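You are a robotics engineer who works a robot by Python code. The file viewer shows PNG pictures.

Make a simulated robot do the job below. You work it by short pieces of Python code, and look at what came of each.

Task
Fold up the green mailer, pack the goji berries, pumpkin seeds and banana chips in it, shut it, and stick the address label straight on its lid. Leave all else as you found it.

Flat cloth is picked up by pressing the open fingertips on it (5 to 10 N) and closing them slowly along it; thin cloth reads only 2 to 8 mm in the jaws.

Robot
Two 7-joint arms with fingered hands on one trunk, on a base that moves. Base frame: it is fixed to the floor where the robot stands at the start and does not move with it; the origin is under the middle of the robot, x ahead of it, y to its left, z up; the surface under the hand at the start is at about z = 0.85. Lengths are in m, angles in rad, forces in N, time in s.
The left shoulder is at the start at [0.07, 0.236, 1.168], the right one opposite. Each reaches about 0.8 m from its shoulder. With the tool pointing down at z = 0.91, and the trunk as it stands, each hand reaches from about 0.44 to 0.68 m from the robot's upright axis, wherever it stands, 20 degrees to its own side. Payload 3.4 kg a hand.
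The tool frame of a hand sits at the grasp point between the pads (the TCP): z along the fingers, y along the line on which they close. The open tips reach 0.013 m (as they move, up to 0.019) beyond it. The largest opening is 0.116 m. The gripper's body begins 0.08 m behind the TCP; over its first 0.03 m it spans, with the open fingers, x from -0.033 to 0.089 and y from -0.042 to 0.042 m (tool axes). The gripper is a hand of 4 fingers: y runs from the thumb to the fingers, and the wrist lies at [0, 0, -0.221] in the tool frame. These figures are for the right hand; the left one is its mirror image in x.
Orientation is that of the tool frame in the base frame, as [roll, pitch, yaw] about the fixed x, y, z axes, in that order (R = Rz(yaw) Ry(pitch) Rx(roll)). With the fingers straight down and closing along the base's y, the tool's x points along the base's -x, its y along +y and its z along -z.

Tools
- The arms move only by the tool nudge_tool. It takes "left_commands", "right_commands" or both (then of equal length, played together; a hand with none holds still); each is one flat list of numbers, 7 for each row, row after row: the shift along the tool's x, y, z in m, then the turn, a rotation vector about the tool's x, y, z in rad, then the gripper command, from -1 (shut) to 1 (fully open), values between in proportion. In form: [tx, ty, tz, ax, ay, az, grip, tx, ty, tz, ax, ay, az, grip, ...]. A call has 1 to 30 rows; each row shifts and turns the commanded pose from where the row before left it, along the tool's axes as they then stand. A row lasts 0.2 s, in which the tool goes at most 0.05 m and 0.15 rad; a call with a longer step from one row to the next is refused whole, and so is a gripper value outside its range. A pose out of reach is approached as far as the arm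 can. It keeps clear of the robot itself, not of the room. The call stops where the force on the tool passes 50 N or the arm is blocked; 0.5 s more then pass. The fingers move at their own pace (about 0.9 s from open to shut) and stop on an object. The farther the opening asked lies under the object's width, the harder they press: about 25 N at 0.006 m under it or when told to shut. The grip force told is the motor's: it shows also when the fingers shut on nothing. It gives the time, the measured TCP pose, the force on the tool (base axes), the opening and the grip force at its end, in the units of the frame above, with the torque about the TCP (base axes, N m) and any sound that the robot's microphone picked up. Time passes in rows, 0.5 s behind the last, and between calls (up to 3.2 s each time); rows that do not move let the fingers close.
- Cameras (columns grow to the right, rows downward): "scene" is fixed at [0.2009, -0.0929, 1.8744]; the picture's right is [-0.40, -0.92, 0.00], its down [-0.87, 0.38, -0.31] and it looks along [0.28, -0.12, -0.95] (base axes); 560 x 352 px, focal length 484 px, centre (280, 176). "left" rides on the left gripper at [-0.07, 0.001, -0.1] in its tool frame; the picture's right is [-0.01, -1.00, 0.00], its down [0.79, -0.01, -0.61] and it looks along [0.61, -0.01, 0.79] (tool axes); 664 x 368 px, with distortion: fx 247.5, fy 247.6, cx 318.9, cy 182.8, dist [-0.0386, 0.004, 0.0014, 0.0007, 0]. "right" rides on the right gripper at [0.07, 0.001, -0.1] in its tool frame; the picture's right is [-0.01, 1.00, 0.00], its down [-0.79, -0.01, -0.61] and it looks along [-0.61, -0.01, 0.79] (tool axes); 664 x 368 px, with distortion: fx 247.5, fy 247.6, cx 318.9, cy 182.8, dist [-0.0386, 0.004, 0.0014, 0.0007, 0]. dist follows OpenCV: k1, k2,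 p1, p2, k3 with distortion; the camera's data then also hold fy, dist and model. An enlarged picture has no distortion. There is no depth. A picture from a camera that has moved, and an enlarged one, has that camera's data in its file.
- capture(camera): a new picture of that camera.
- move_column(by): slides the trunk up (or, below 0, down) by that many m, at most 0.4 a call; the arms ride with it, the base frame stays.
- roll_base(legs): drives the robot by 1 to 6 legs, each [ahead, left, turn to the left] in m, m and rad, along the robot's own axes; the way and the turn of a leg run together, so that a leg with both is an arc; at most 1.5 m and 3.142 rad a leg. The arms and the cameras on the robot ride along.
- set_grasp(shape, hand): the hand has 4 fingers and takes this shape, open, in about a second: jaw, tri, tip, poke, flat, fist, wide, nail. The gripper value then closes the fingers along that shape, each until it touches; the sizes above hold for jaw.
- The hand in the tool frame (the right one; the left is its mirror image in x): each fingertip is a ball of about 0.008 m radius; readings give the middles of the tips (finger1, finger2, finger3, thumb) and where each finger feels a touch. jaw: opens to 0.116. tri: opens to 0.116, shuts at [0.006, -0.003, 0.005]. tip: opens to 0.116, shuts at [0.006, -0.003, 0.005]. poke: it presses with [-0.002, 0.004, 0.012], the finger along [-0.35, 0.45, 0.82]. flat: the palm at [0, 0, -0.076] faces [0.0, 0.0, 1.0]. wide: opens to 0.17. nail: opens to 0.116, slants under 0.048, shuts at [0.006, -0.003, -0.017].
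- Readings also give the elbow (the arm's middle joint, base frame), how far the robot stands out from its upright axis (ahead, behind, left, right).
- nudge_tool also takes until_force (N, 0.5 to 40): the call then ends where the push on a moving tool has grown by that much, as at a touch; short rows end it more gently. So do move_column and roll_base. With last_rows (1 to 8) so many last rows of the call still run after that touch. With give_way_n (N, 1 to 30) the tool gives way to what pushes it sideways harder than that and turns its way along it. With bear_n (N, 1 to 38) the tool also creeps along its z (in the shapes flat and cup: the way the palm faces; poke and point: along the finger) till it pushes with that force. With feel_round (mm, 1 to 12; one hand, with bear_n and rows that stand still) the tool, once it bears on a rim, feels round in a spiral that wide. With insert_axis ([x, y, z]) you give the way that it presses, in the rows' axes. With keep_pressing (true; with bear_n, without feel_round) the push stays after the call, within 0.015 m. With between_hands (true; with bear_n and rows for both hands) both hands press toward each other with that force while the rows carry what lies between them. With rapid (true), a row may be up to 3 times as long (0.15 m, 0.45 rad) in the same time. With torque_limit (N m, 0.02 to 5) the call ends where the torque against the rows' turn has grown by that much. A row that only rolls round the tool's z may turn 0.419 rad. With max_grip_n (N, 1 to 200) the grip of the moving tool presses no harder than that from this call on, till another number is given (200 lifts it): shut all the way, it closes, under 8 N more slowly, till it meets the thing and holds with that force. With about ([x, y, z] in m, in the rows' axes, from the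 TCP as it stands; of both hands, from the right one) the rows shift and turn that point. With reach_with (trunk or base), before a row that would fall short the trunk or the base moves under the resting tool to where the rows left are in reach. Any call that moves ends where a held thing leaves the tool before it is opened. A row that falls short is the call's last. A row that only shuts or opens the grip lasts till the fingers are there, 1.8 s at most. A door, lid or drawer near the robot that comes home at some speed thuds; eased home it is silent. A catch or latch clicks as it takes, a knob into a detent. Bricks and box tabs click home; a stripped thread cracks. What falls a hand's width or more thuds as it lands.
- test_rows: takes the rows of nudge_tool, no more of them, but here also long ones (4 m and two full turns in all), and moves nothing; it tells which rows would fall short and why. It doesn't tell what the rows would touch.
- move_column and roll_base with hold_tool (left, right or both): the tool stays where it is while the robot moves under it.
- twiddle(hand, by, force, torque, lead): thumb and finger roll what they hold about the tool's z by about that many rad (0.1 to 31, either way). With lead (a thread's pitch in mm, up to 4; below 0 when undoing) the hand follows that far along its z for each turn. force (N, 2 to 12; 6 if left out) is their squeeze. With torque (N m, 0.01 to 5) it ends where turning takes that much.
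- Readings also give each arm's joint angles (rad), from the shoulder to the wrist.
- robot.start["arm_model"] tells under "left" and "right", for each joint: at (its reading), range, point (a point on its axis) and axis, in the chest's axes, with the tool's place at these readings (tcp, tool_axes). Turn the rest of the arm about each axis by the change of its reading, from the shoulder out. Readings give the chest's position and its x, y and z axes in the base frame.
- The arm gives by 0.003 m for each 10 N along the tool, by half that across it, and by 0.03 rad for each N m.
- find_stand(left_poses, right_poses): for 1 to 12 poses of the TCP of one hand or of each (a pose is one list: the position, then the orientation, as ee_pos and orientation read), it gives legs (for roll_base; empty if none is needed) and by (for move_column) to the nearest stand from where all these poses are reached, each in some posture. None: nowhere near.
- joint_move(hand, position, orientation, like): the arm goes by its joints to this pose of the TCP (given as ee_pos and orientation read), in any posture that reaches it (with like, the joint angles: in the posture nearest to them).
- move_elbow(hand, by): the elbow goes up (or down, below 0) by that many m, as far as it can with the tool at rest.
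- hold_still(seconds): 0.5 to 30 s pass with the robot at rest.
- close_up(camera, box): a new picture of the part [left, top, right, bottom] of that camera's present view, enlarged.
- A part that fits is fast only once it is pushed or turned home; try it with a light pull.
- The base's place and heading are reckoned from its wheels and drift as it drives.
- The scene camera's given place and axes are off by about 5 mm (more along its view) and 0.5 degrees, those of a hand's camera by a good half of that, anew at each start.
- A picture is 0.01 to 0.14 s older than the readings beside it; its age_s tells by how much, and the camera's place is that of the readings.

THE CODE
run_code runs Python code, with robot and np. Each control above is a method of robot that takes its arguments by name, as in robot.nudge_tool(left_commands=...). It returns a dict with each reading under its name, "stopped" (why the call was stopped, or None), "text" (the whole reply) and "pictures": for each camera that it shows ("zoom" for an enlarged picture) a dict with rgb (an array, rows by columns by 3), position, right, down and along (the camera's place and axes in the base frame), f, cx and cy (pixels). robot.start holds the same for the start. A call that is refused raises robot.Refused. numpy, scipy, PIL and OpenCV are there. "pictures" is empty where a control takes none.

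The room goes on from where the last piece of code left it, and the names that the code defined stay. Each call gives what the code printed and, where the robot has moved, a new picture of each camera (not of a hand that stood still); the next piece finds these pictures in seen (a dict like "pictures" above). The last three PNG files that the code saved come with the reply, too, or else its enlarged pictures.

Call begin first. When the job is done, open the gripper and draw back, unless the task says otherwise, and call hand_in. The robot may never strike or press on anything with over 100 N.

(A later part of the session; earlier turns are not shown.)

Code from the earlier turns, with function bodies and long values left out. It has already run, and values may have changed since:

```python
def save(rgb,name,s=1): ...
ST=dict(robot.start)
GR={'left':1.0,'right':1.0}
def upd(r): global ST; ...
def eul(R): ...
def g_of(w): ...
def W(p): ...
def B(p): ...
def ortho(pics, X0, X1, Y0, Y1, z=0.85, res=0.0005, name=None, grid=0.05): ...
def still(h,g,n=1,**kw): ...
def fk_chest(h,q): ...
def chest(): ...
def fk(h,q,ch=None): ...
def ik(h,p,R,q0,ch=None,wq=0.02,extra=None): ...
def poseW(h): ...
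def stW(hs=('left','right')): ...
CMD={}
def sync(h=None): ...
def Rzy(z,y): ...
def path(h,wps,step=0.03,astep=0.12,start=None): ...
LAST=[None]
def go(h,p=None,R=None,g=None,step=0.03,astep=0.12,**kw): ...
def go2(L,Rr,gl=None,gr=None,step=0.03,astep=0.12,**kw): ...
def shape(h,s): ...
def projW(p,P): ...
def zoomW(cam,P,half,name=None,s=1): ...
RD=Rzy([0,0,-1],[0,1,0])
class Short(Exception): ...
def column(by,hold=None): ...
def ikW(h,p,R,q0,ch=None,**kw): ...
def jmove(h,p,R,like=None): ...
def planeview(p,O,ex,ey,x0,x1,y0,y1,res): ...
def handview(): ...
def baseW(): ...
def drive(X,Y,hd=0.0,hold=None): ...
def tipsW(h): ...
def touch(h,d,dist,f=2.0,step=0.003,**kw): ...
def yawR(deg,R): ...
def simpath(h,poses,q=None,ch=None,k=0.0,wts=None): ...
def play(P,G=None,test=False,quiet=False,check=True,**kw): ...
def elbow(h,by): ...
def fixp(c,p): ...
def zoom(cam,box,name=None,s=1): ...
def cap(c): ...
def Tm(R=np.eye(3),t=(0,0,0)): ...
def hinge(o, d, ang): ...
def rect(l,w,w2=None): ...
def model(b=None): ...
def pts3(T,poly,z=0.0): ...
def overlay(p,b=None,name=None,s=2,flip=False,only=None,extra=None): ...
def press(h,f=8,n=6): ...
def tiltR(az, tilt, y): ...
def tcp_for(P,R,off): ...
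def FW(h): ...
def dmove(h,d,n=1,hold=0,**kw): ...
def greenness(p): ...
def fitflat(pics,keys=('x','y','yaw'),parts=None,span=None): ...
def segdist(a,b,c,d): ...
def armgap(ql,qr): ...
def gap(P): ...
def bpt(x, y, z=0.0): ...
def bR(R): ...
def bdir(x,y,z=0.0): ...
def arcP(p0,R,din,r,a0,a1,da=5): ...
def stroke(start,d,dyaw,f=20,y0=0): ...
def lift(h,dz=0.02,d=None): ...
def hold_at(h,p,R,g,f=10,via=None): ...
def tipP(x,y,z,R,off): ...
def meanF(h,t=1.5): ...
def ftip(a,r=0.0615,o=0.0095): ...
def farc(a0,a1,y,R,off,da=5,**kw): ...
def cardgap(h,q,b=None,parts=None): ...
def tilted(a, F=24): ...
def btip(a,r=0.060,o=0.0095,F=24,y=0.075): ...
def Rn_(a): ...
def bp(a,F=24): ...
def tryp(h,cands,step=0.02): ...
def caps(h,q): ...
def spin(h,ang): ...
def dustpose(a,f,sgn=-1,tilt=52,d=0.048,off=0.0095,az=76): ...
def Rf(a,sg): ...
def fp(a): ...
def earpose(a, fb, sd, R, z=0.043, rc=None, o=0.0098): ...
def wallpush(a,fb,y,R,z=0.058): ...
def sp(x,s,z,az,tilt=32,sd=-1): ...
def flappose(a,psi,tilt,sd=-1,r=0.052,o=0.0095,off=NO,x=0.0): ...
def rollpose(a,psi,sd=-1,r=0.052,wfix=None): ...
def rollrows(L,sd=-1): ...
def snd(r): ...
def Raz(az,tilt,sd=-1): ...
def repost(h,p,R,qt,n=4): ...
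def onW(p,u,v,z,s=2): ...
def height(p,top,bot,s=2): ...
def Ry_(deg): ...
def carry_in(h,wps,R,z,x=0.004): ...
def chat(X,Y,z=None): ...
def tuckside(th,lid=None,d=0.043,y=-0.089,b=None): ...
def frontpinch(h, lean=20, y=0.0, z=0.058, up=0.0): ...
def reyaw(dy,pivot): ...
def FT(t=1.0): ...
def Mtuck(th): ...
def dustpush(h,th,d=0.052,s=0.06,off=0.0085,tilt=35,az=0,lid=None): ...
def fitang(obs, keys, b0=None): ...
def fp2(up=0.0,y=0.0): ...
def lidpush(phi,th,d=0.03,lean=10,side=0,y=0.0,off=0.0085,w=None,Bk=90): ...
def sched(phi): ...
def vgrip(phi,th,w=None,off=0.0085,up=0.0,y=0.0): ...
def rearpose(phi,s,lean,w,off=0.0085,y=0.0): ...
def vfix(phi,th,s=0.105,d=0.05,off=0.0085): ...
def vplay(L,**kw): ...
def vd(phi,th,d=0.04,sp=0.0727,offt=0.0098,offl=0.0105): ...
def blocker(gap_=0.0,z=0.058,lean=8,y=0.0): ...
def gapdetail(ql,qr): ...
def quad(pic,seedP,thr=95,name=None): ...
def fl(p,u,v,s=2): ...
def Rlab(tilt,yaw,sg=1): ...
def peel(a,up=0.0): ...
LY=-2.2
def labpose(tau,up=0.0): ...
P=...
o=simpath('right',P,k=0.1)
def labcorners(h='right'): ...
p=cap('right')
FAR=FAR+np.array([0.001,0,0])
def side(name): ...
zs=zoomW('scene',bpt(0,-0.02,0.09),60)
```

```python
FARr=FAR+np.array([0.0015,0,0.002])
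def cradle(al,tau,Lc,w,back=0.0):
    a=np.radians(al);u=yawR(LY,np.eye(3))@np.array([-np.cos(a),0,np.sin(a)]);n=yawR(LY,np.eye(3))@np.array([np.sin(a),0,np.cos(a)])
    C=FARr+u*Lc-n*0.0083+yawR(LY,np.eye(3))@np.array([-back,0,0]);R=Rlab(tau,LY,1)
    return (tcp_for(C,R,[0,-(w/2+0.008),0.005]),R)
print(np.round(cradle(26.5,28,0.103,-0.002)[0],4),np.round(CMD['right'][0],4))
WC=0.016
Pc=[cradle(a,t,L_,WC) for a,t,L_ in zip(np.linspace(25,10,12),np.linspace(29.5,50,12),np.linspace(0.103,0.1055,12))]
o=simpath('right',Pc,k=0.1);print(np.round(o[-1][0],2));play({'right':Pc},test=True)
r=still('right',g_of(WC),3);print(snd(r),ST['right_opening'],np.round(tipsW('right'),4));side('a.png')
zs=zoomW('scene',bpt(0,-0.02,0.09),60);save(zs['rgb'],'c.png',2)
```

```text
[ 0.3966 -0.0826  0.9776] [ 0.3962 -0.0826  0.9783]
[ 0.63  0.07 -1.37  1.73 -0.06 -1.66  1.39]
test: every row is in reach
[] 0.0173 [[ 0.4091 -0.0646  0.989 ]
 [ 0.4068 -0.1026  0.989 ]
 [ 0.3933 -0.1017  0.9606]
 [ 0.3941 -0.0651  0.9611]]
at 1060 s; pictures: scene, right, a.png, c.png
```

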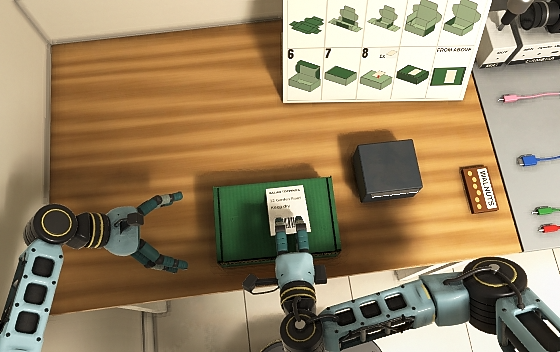

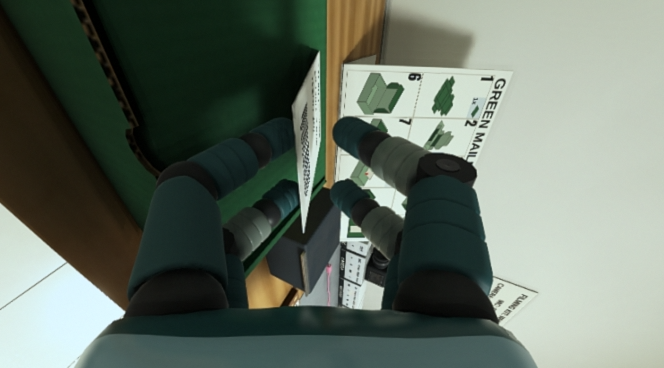

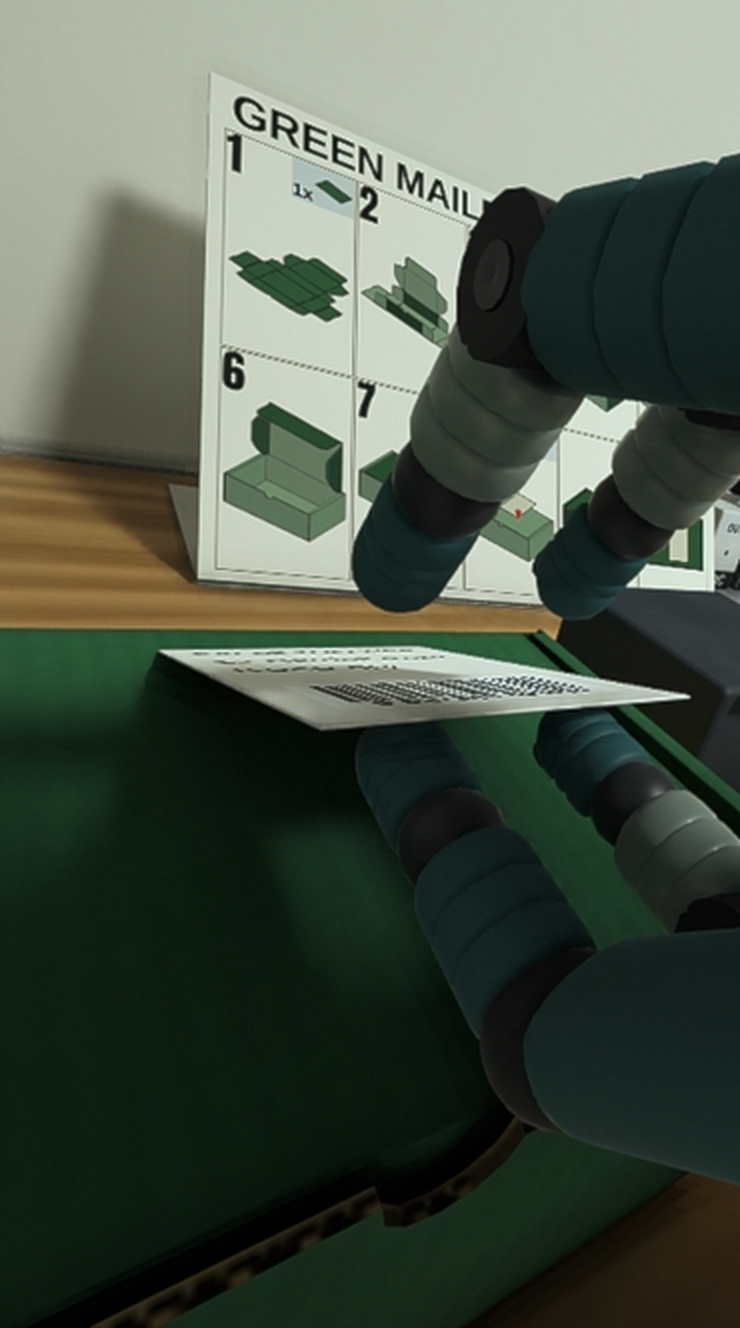

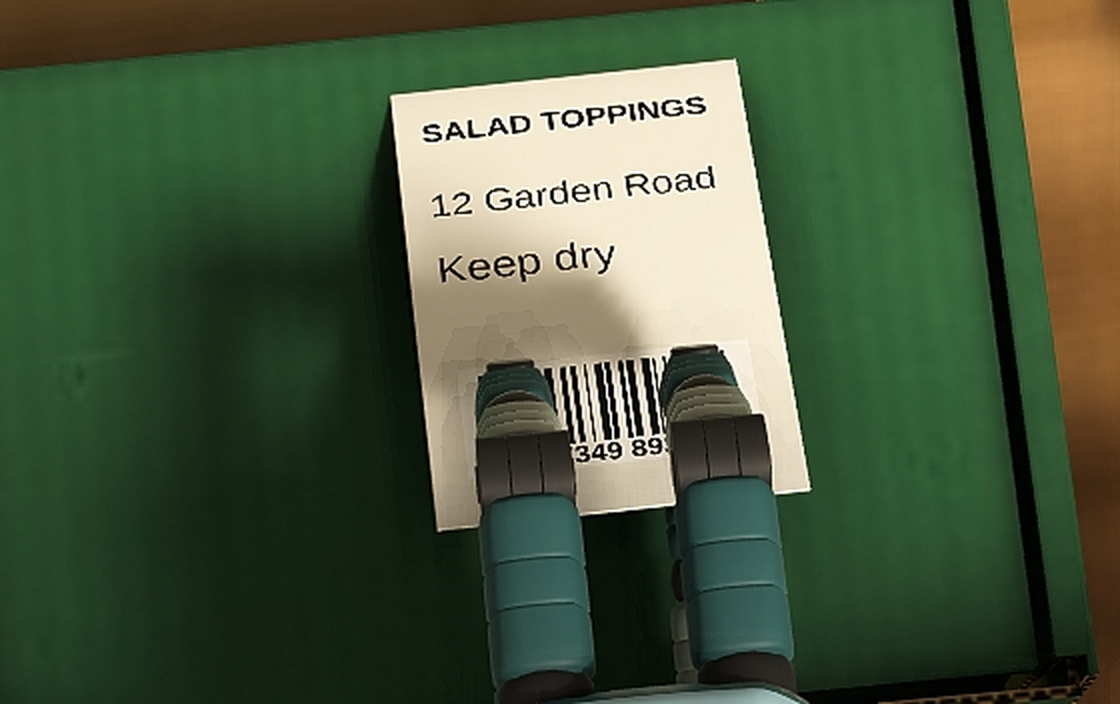

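```python
FARr=FARr+np.array([0.001,0,0])
Pc=[cradle(a,t,L_,WC) for a,t,L_ in zip(np.linspace(21.5,10,14),np.linspace(29,50,14),np.linspace(0.1045,0.1075,14))]
Pc=[(p+np.array([0,0.0012*i/13,0]),R) for i,(p,R) in enumerate(Pc)]
print(np.round(Pc[0][0],4),np.round(CMD['right'][0],4))
play({'right':Pc[:8]});print(FT());side('a.png')
play({'right':Pc[8:]});print(FT(),snd(LAST[0]),np.round(tipsW('right'),4));side('b.png')
zs=zoomW('scene',bpt(0,-0.02,0.09),60);save(zs['rgb'],'c.png',2)
```

```text
[ 0.3977 -0.0826  0.9775] [ 0.3962 -0.0826  0.9783]
l F [-0.   0.4 -0.6] T [0.04 0.   0.01] | r F [-1.3 -0.2  0.1] T [ 0.   -0.01 -0.02]
l F [ 0.2 -0.4 -0.9] T [-0.04  0.04  0.  ] | r F [0.4 0.8 0.1] T [ 0.03 -0.    0.02] [] [[ 0.4138 -0.0632  0.9619]
 [ 0.4117 -0.1013  0.9621]
 [ 0.3885 -0.1     0.9409]
 [ 0.3895 -0.0634  0.9418]]
at 1065 s; pictures: scene, right, a.png, b.png, c.png
```

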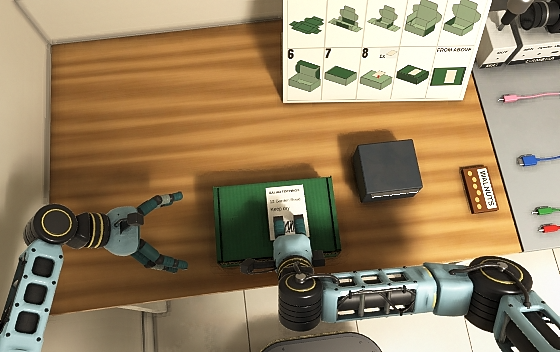

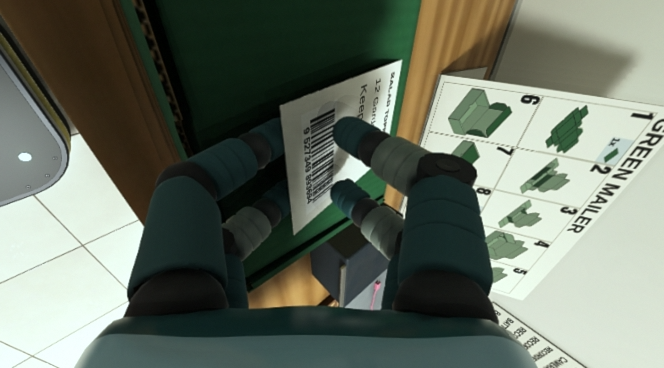

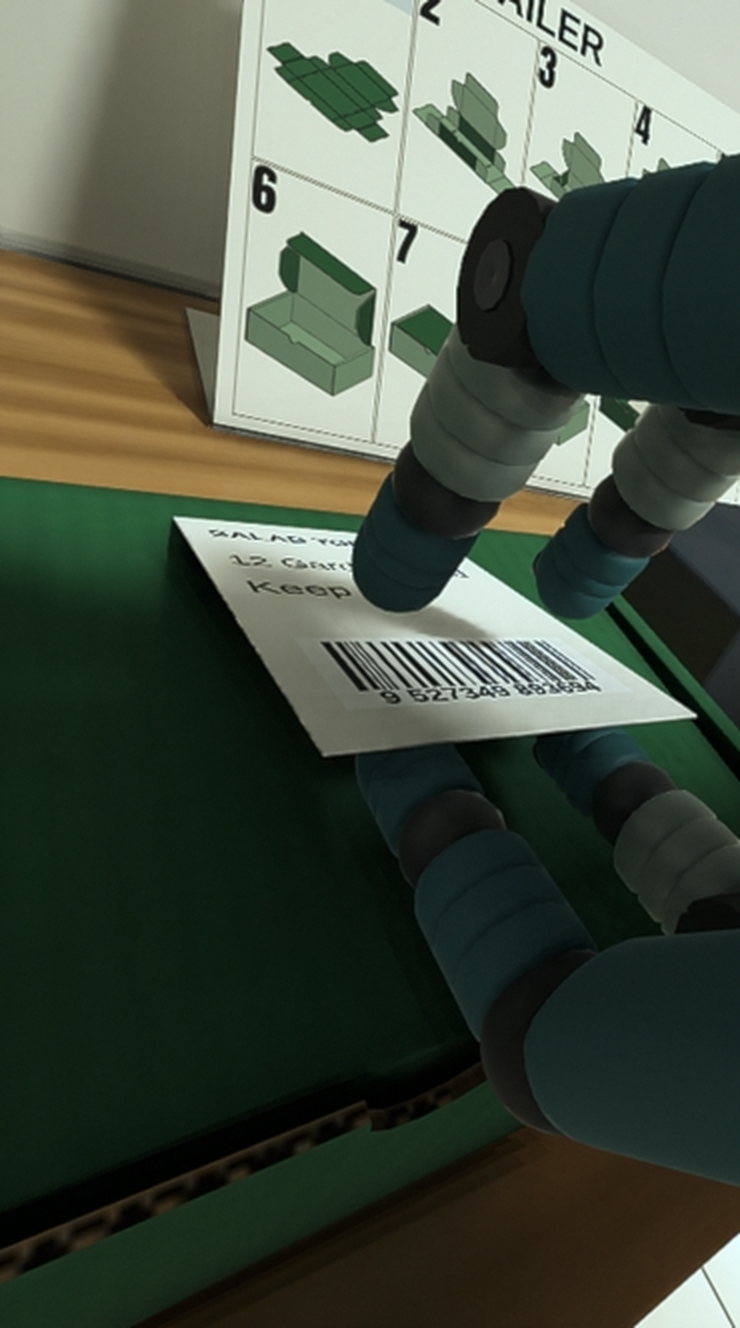

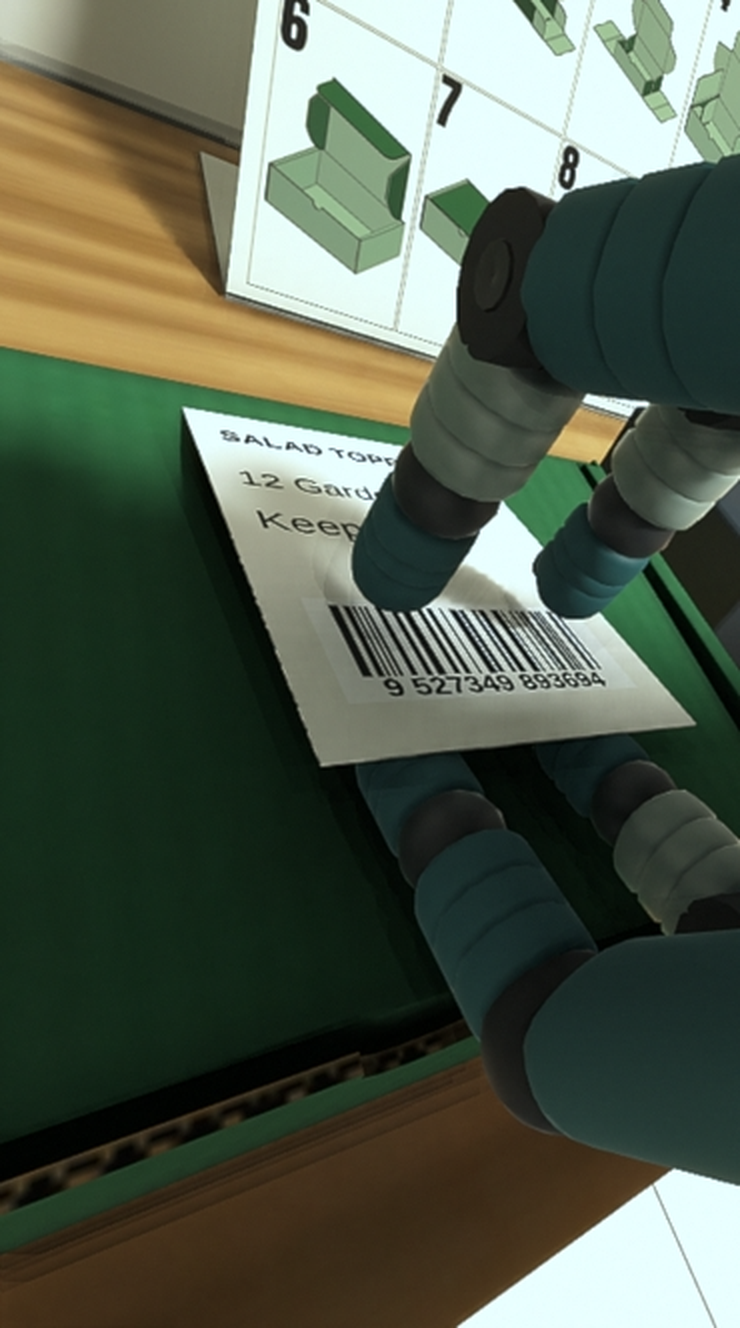

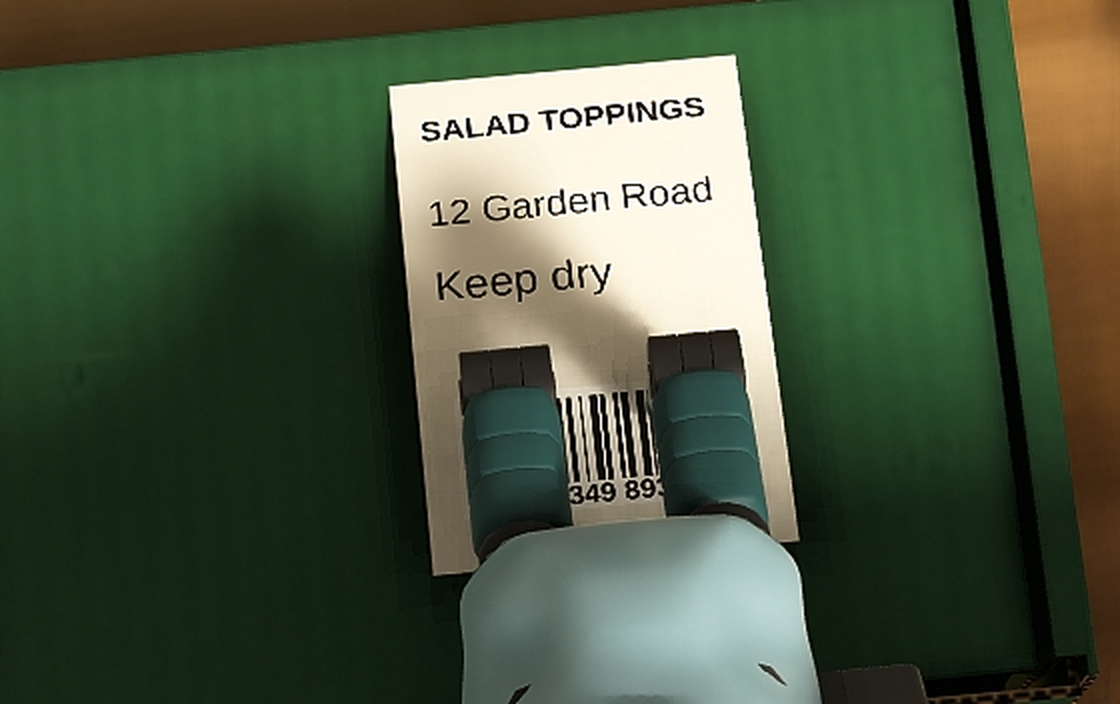

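```python
bk=yawR(LY,np.eye(3))@np.array([-1.0,0,0])
dmove('right',bk*0.007+np.array([0,0,-0.0015]),7);print(FT());side('a.png')
zs=zoomW('scene',bpt(0,-0.02,0.09),60);save(zs['rgb'],'c.png',2)
```

```text
l F [ 0.6 -0.6 -1.1] T [-0.04 -0.01  0.01] | r F [0.6 0.3 0.2] T [-0.01 -0.02 -0.05]
at 1068 s; pictures: scene, right, a.png, c.png
```

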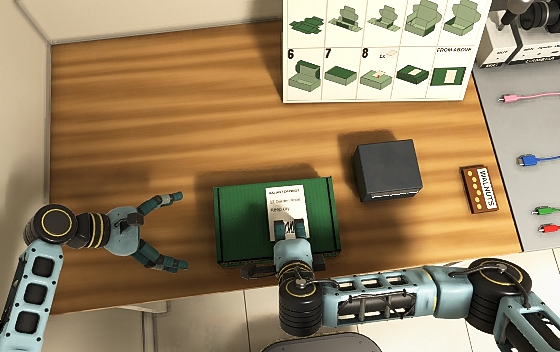

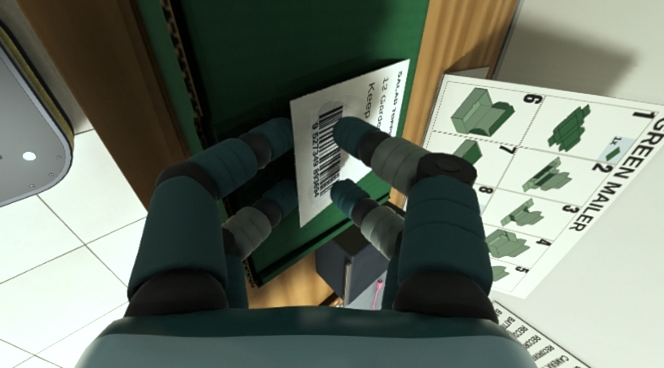

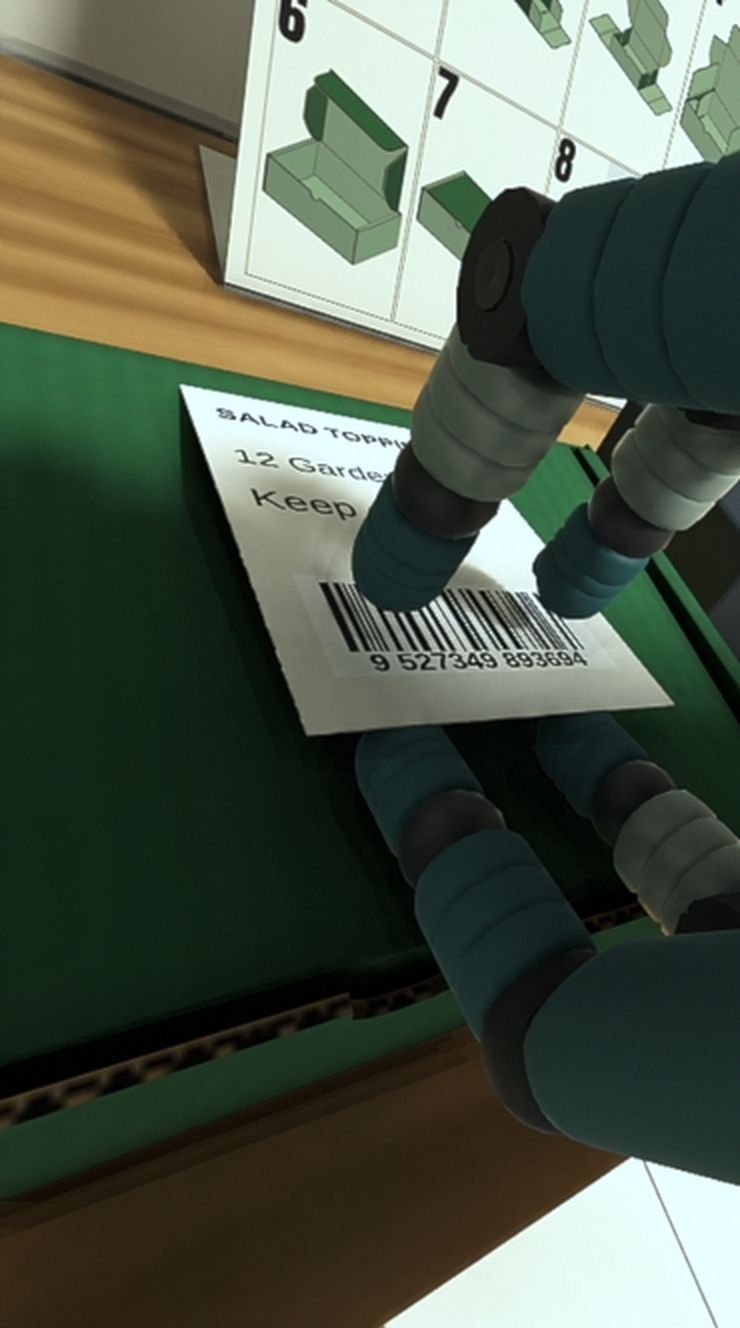

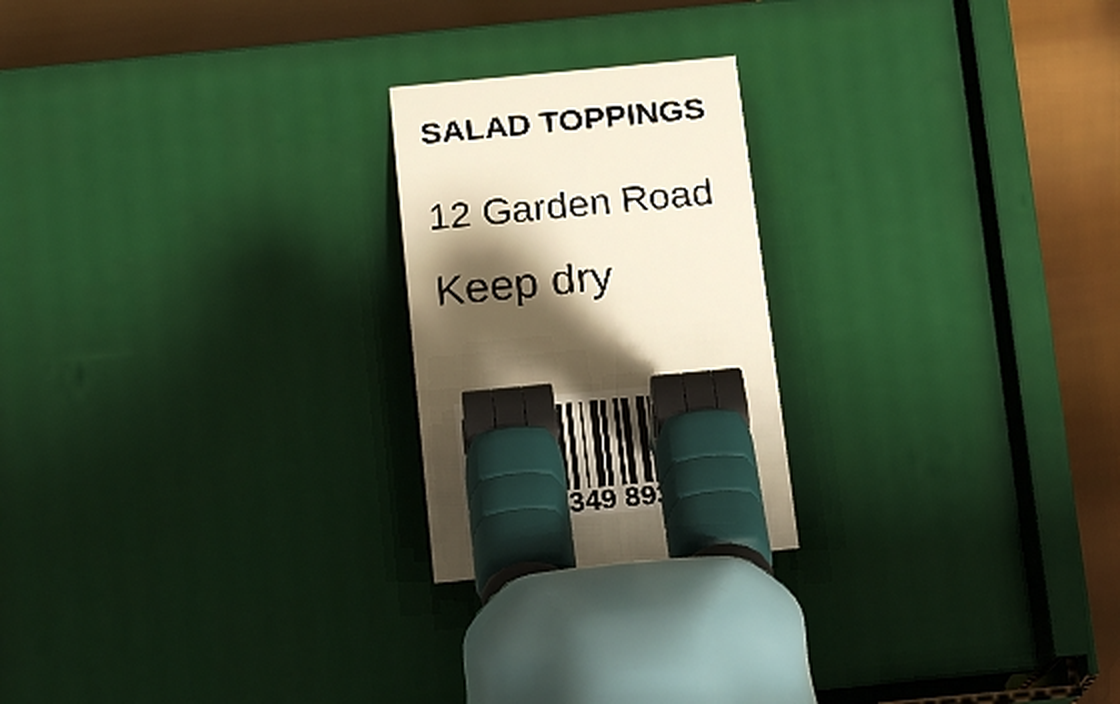

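```python
r=dmove('right',bk*0.012+np.array([0,0,-0.001]),8);print(snd(r))
r=dmove('right',bk*0.008+np.array([0,0,0.002]),2);print(snd(r),FT());side('a.png')
zs=zoomW('scene',bpt(0,-0.02,0.09),60);save(zs['rgb'],'c.png',2)
```

```text
[]
[] l F [ 0.2 -0.2 -1.3] T [0.01 0.01 0.  ] | r F [ 0.6 -1.6  0.4] T [-0.02 -0.02  0.01]
at 1071 s; pictures: scene, right, a.png, c.png
```

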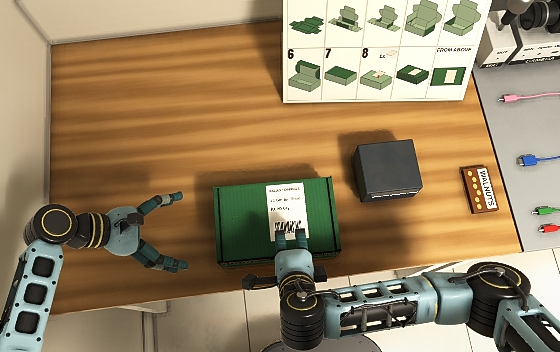

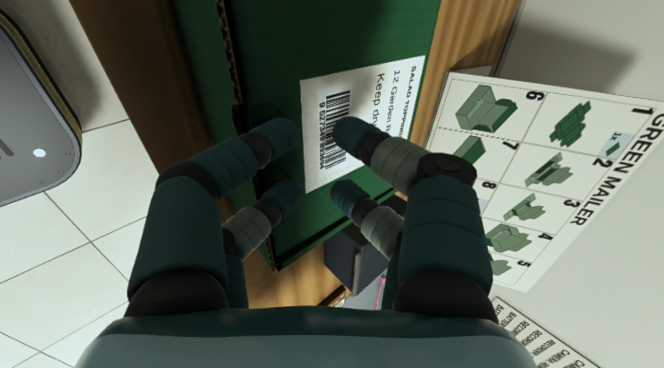

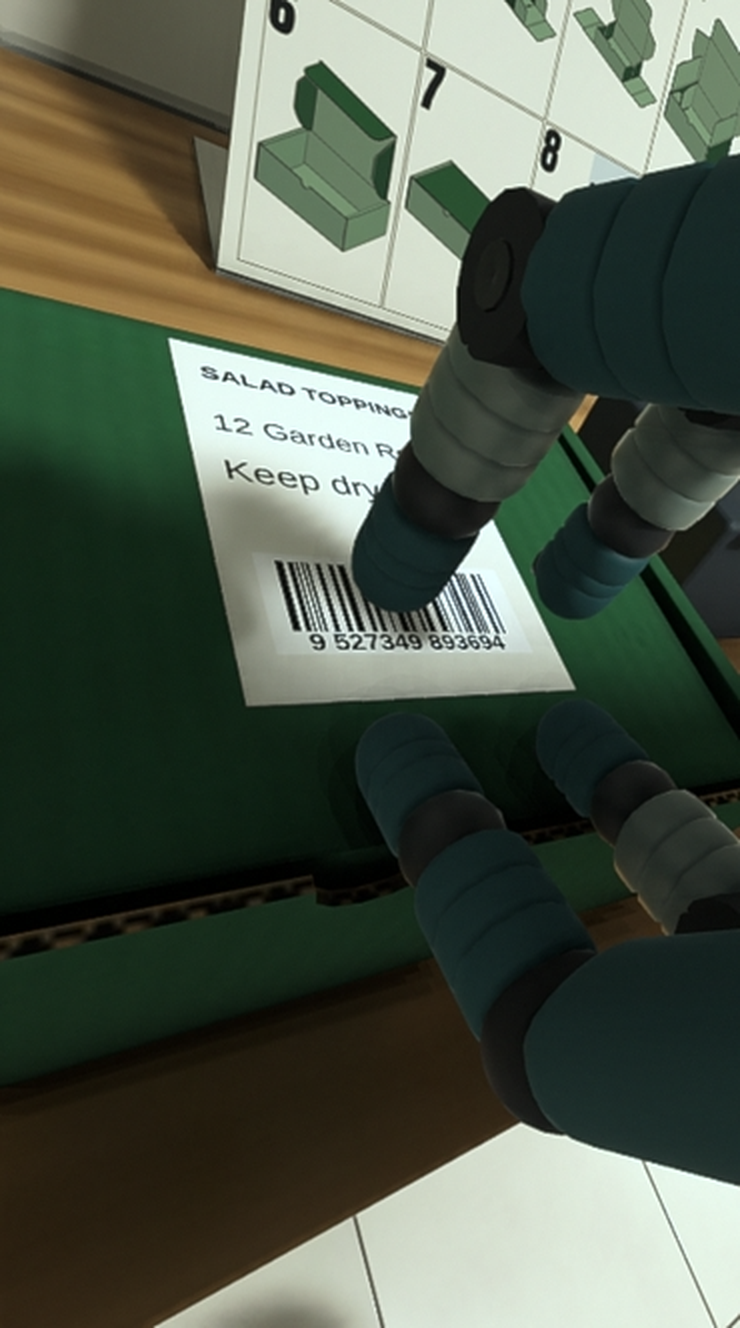

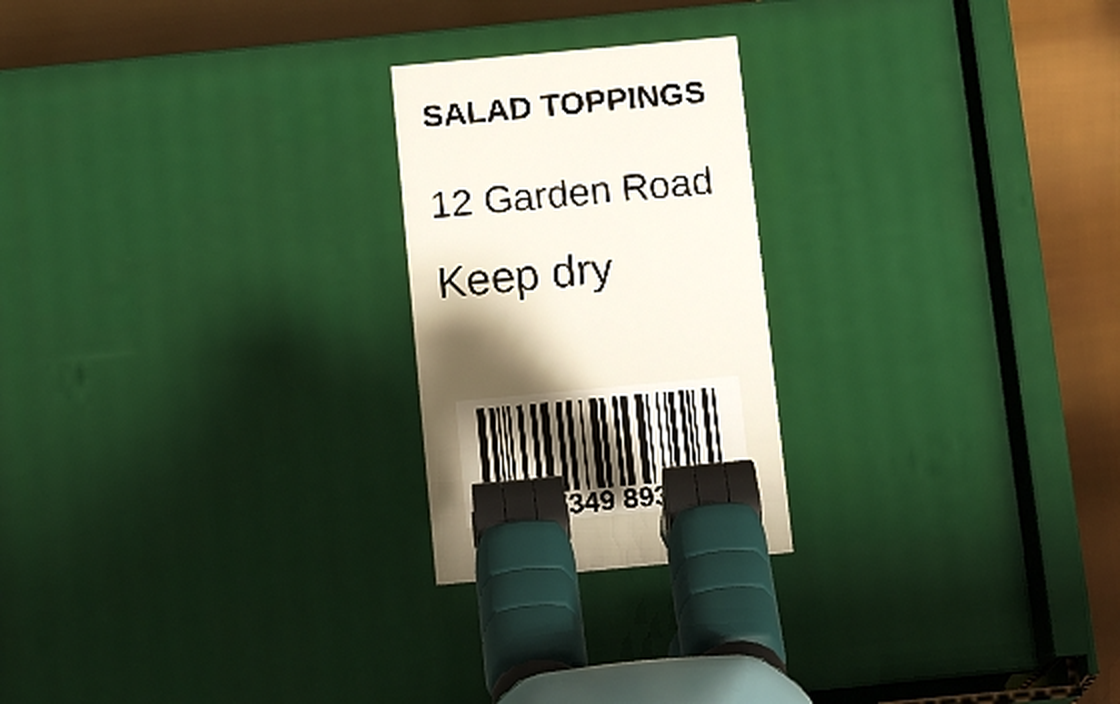

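```python
zs=zoomW('scene',bpt(0,-0.02,0.09),60)
C=[onW(zs,u,v,0.929) for u,v in ((390,66),(737,36),(793,552),(437,585))];C=np.array(C);print(np.round(C,4));LC=C.mean(0);print(LC)
Rp=yawR(LY,Ry_(0))
P=path('right',[(CMD['right'][0]+np.array([-0.004,0,0.035]),None),(np.array([LC[0],LC[1]+0.001,0.975]),Rp)],0.015)
if play({'right':P},test=True): play({'right':P},{'right':[GR['right']]*3+[g_of(0.07)]},max_grip_n=200)
def pressat(dx,dy,f=8,n=8):
    R=yawR(LY,np.eye(3));p=np.array([LC[0],LC[1]+0.001,0])+R@np.array([dx,dy,0])
    go('right',p+np.array([0,0,0.952]),Rp,step=0.012)
    r=touch('right',[0,0,-1],0.018,2.0,step=0.002,quiet=True);z0=poseW('right')[0][2]
    r=upd(robot.nudge_tool(right_commands=[0,0,0,0,0,0,GR['right']]*n,bear_n=f));sync('right')
    print((dx,dy),round(z0,4),round(poseW('right')[0][2],4),np.round(FW('right'),1),snd(r),[t is not None for t in (ST.get('right_touch') or [])])
    dmove('right',[0,0,0.012],3);sync('right')
pressat(0,0,8,10)
go('right',CMD['right'][0]+np.array([0,0,0.03]));p=cap('right');save(p['rgb'],'a.png',2)
```

```text
[[ 0.5025 -0.0516  0.929 ]
 [ 0.4991 -0.1278  0.929 ]
 [ 0.3847 -0.1225  0.929 ]
 [ 0.3879 -0.047   0.929 ]]
[ 0.4436 -0.0872  0.929 ]
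test: every row is in reach
(0, 0) 0.944 0.942 [-1.5 -2.5  7.9] [] [True, True, False, False]
at 1081 s; pictures: scene, right, a.png
```

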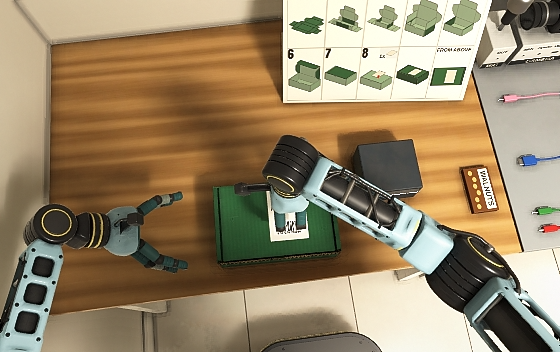

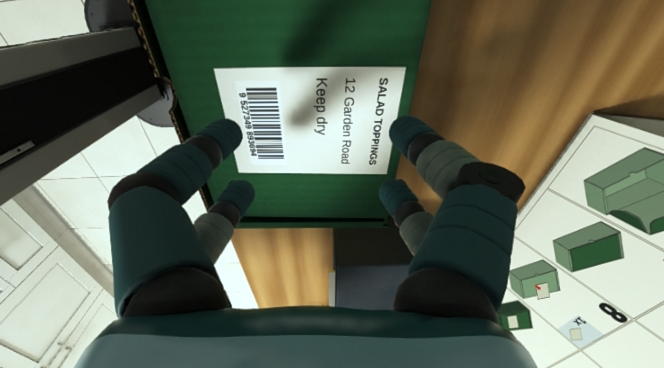

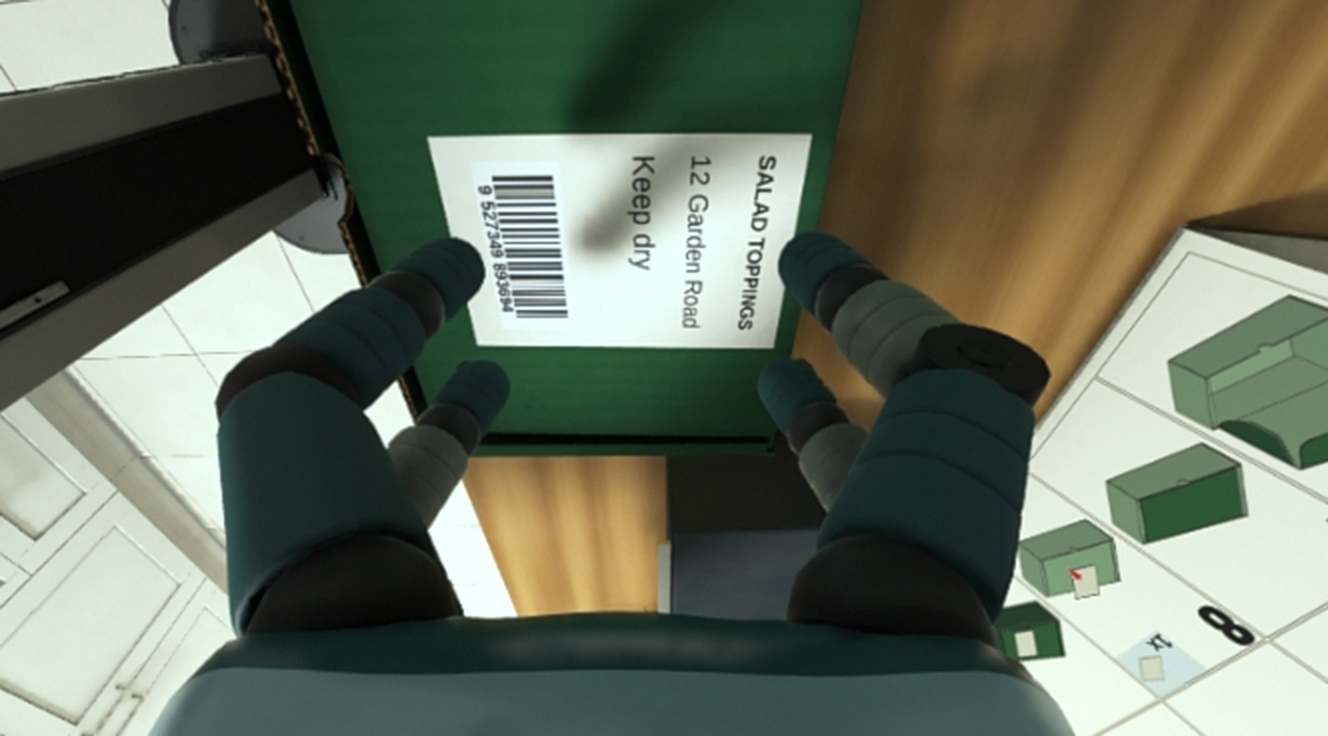

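```python
still('right',-1,3,max_grip_n=200);sync('right')
Rp=yawR(LY,Rzy([np.sin(np.radians(2.5)),0,-np.cos(np.radians(2.5))],[1,0,0]))
for dx,dy in ((0,0),(-0.02,0),(-0.04,0.011),(-0.04,-0.011),(0,-0.011),(0,0.011),(0.02,0),(0.04,0.011),(0.04,-0.011)):
    pressat(dx,dy,10 if (dx,dy)==(0,0) else 8,10)
go('right',np.array([LC[0],LC[1],0.99]));p=cap('right');save(p['rgb'],'a.png',2)
```

```text
(0, 0) 0.942 0.9415 [ 0.6 -2.3 10.9] [] [True, True, False, False]
(-0.02, 0) 0.9422 0.9415 [ 0.2 -0.8  8.1] [] [True, True, False, False]
(-0.04, 0.011) 0.9412 0.9407 [-0.4 -1.9  6. ] [] [True, True, False, False]
(-0.04, -0.011) 0.9416 0.9407 [ 0.  -2.   9.2] [] [True, True, False, False]
(0, -0.011) 0.9421 0.9416 [-0.1 -1.3  8.7] [] [True, True, False, False]
(0, 0.011) 0.9438 0.943 [ 0.4 -0.3  7.9] [] [True, True, False, False]
(0.02, 0) 0.9434 0.9429 [1.1 0.  8.4] [] [True, True, False, False]
(0.04, 0.011) 0.9436 0.9424 [-0.2 -1.9  9.9] [] [True, True, False, False]
(0.04, -0.011) 0.9443 0.9437 [-0.6 -0.5  8.8] [] [True, True, False, False]
at 1141 s; pictures: scene, right, a.png
```

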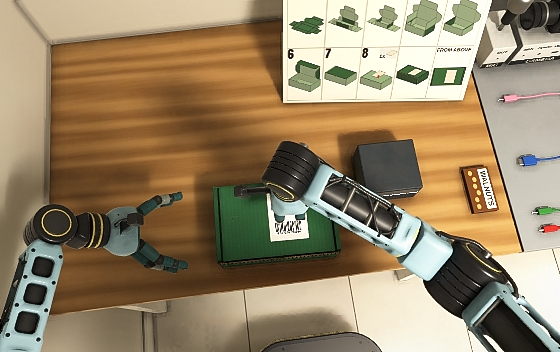

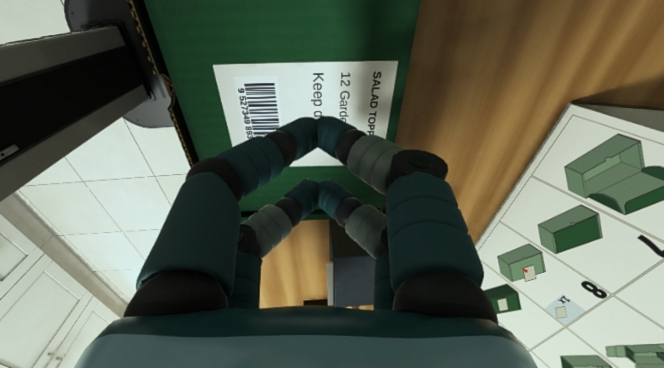

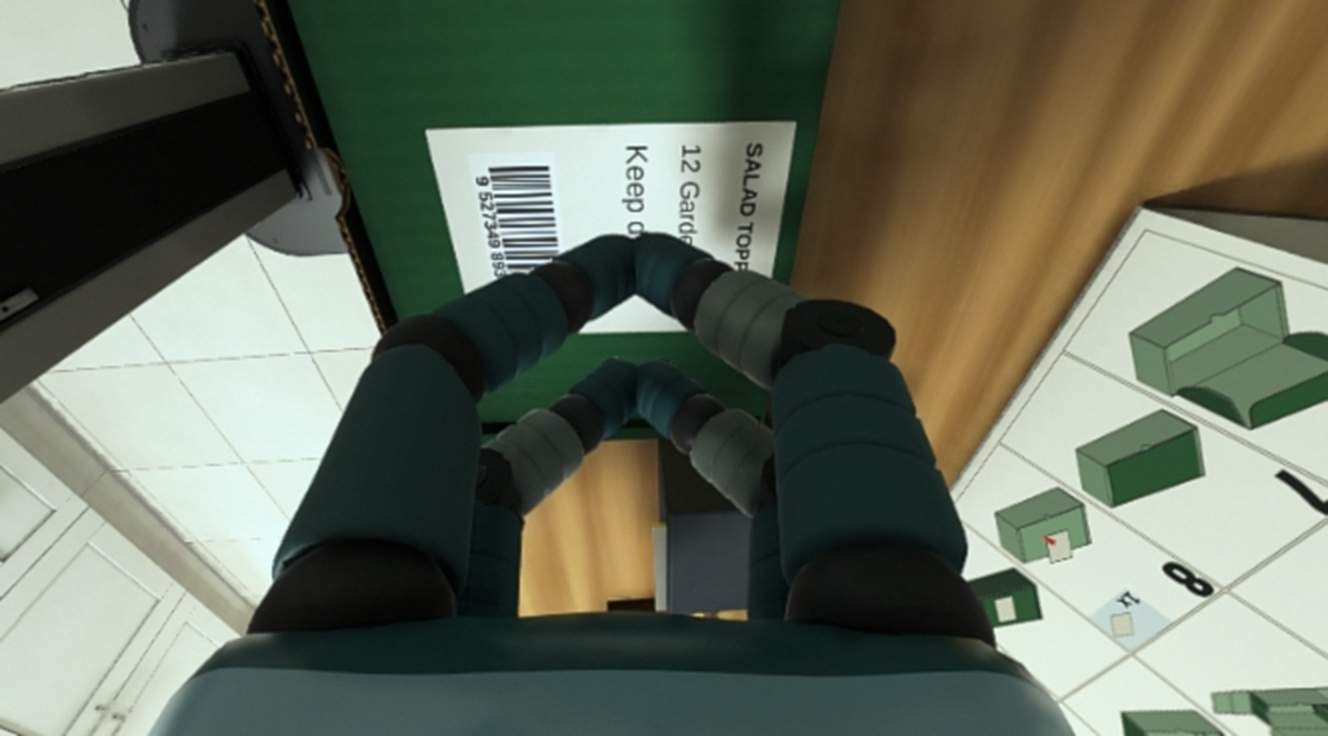

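```python
p=np.array([LC[0]+0.01,LC[1]+0.001,0])
go('right',p+np.array([0,0,0.952]),Rp,step=0.012)
touch('right',[0,0,-1],0.018,2.0,step=0.002,quiet=True)
gq=GR['right']
r=upd(robot.nudge_tool(right_commands=[0,0,0,0,0,0,gq]*4+[0,-0.002,0,0,0,0,gq]*7,bear_n=5));sync('right');print(np.round(FW('right'),1),snd(r),poseW('right')[0])
dmove('right',[0,0,0.03],4);sync('right')
play({'right':path('right',[((0.42,-0.12,1.02),None),((0.37,-0.30,1.05),yawR(45,Ry_(0)))],0.025)},{'right':[GR['right']]*4+[1.0]})
zs=zoomW('scene',bpt(0,0,0.077),78)
o=ortho([zs],0.33,0.53,-0.21,0.09,z=0.928,res=0.00025,name='a.png',grid=0.02)
```

```text
[ 1.4 -0.   3.3] [] [ 0.4408 -0.0851  0.9419]
at 1151 s; pictures: scene, right, a.png
```

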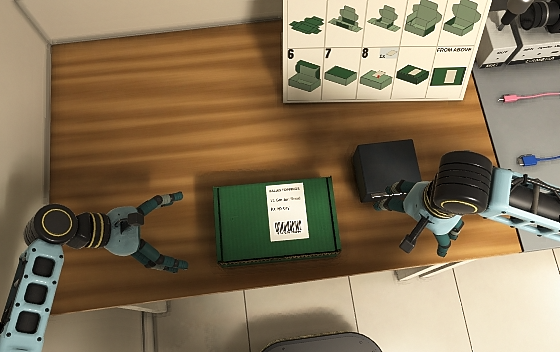

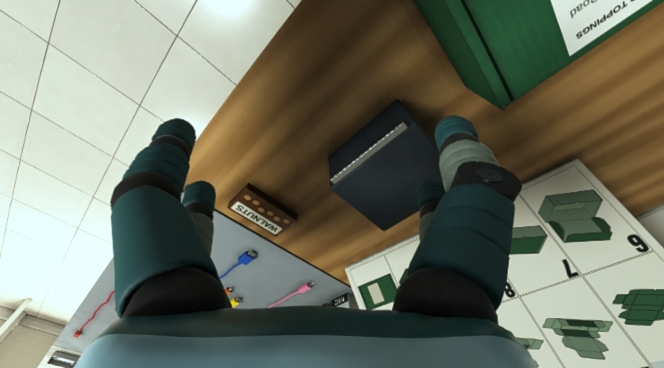

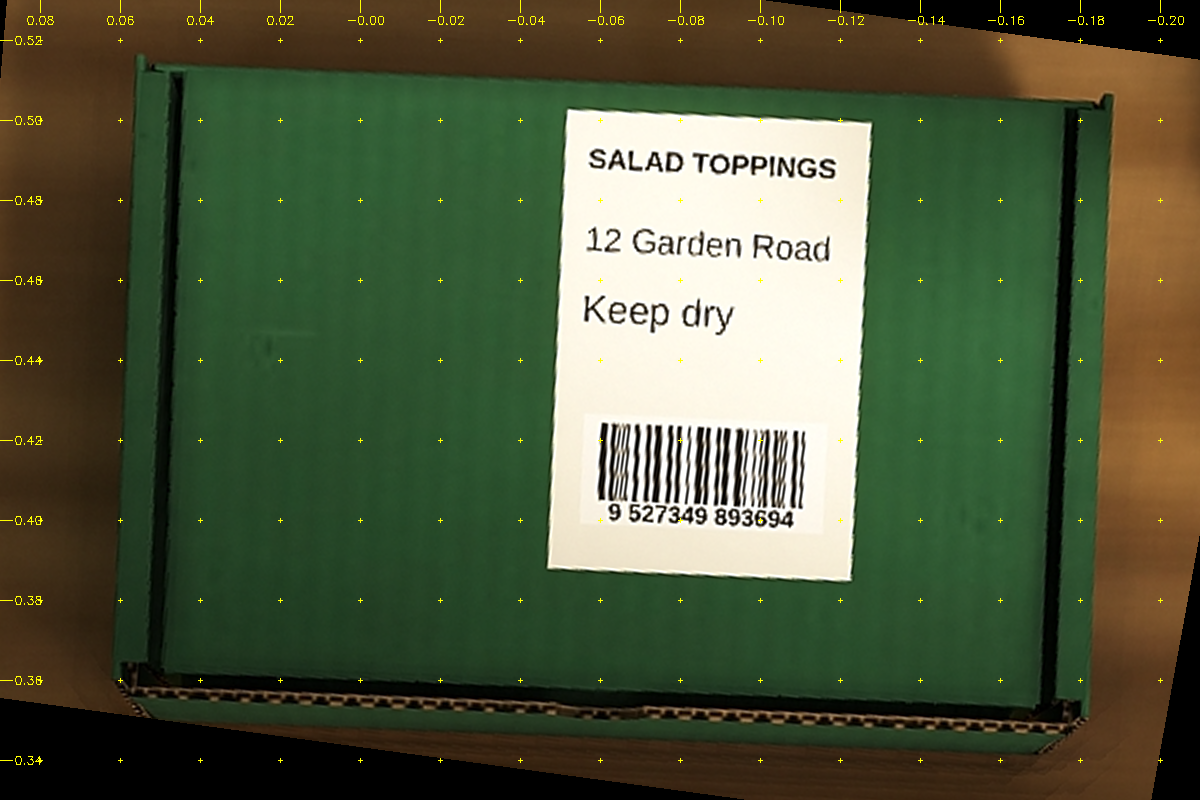

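```python
print(snd(upd(robot.hold_still(seconds=15))))
z=zoomW('left',bpt(0,0.117,0.07),130);save(z['rgb'],'a.png',2)
Pl=path('left',[((0.39,0.15,1.04),tiltR(-90,20,[1,0,0]))],0.025)
if play({'left':Pl},test=True): play({'left':Pl})
P=path('right',[((0.30,-0.40,1.08),RD)],0.025)
if play({'right':P},test=True): play({'right':P})
stW()
s0_=np.asarray(robot.start['pictures']['scene']['rgb']).astype(np.uint8);s1_=np.asarray(cap('scene')['rgb']).astype(np.uint8)
save(np.vstack([s0_,s1_]),'b.png',2)
```

```text
[]
left elbow/wrist max Y 0.349
test: every row is in reach
test: every row is in reach
  left p [0.3904 0.1488 1.0391] y [1.   0.   0.01] z [ 0.01 -0.34 -0.94] F [ 0.3  0.3 -0.8] op 0.1143 elb [0.109 0.345 1.252] q [ 0.63  1.33 -0.71  1.93  1.66 -1.4   0.49]
  right p [ 0.2971 -0.4002  1.0811] y [ 0.  1. -0.] z [-0.01 -0.   -1.  ] F [-0.5 -0.5  1.2] op 0.1153 elb [ 0.118 -0.646  1.277] q [ 1.04  1.34 -1.04  2.42  1.5  -1.67 -0.52]
at 1169 s; pictures: scene, right, left, a.png, b.png
```

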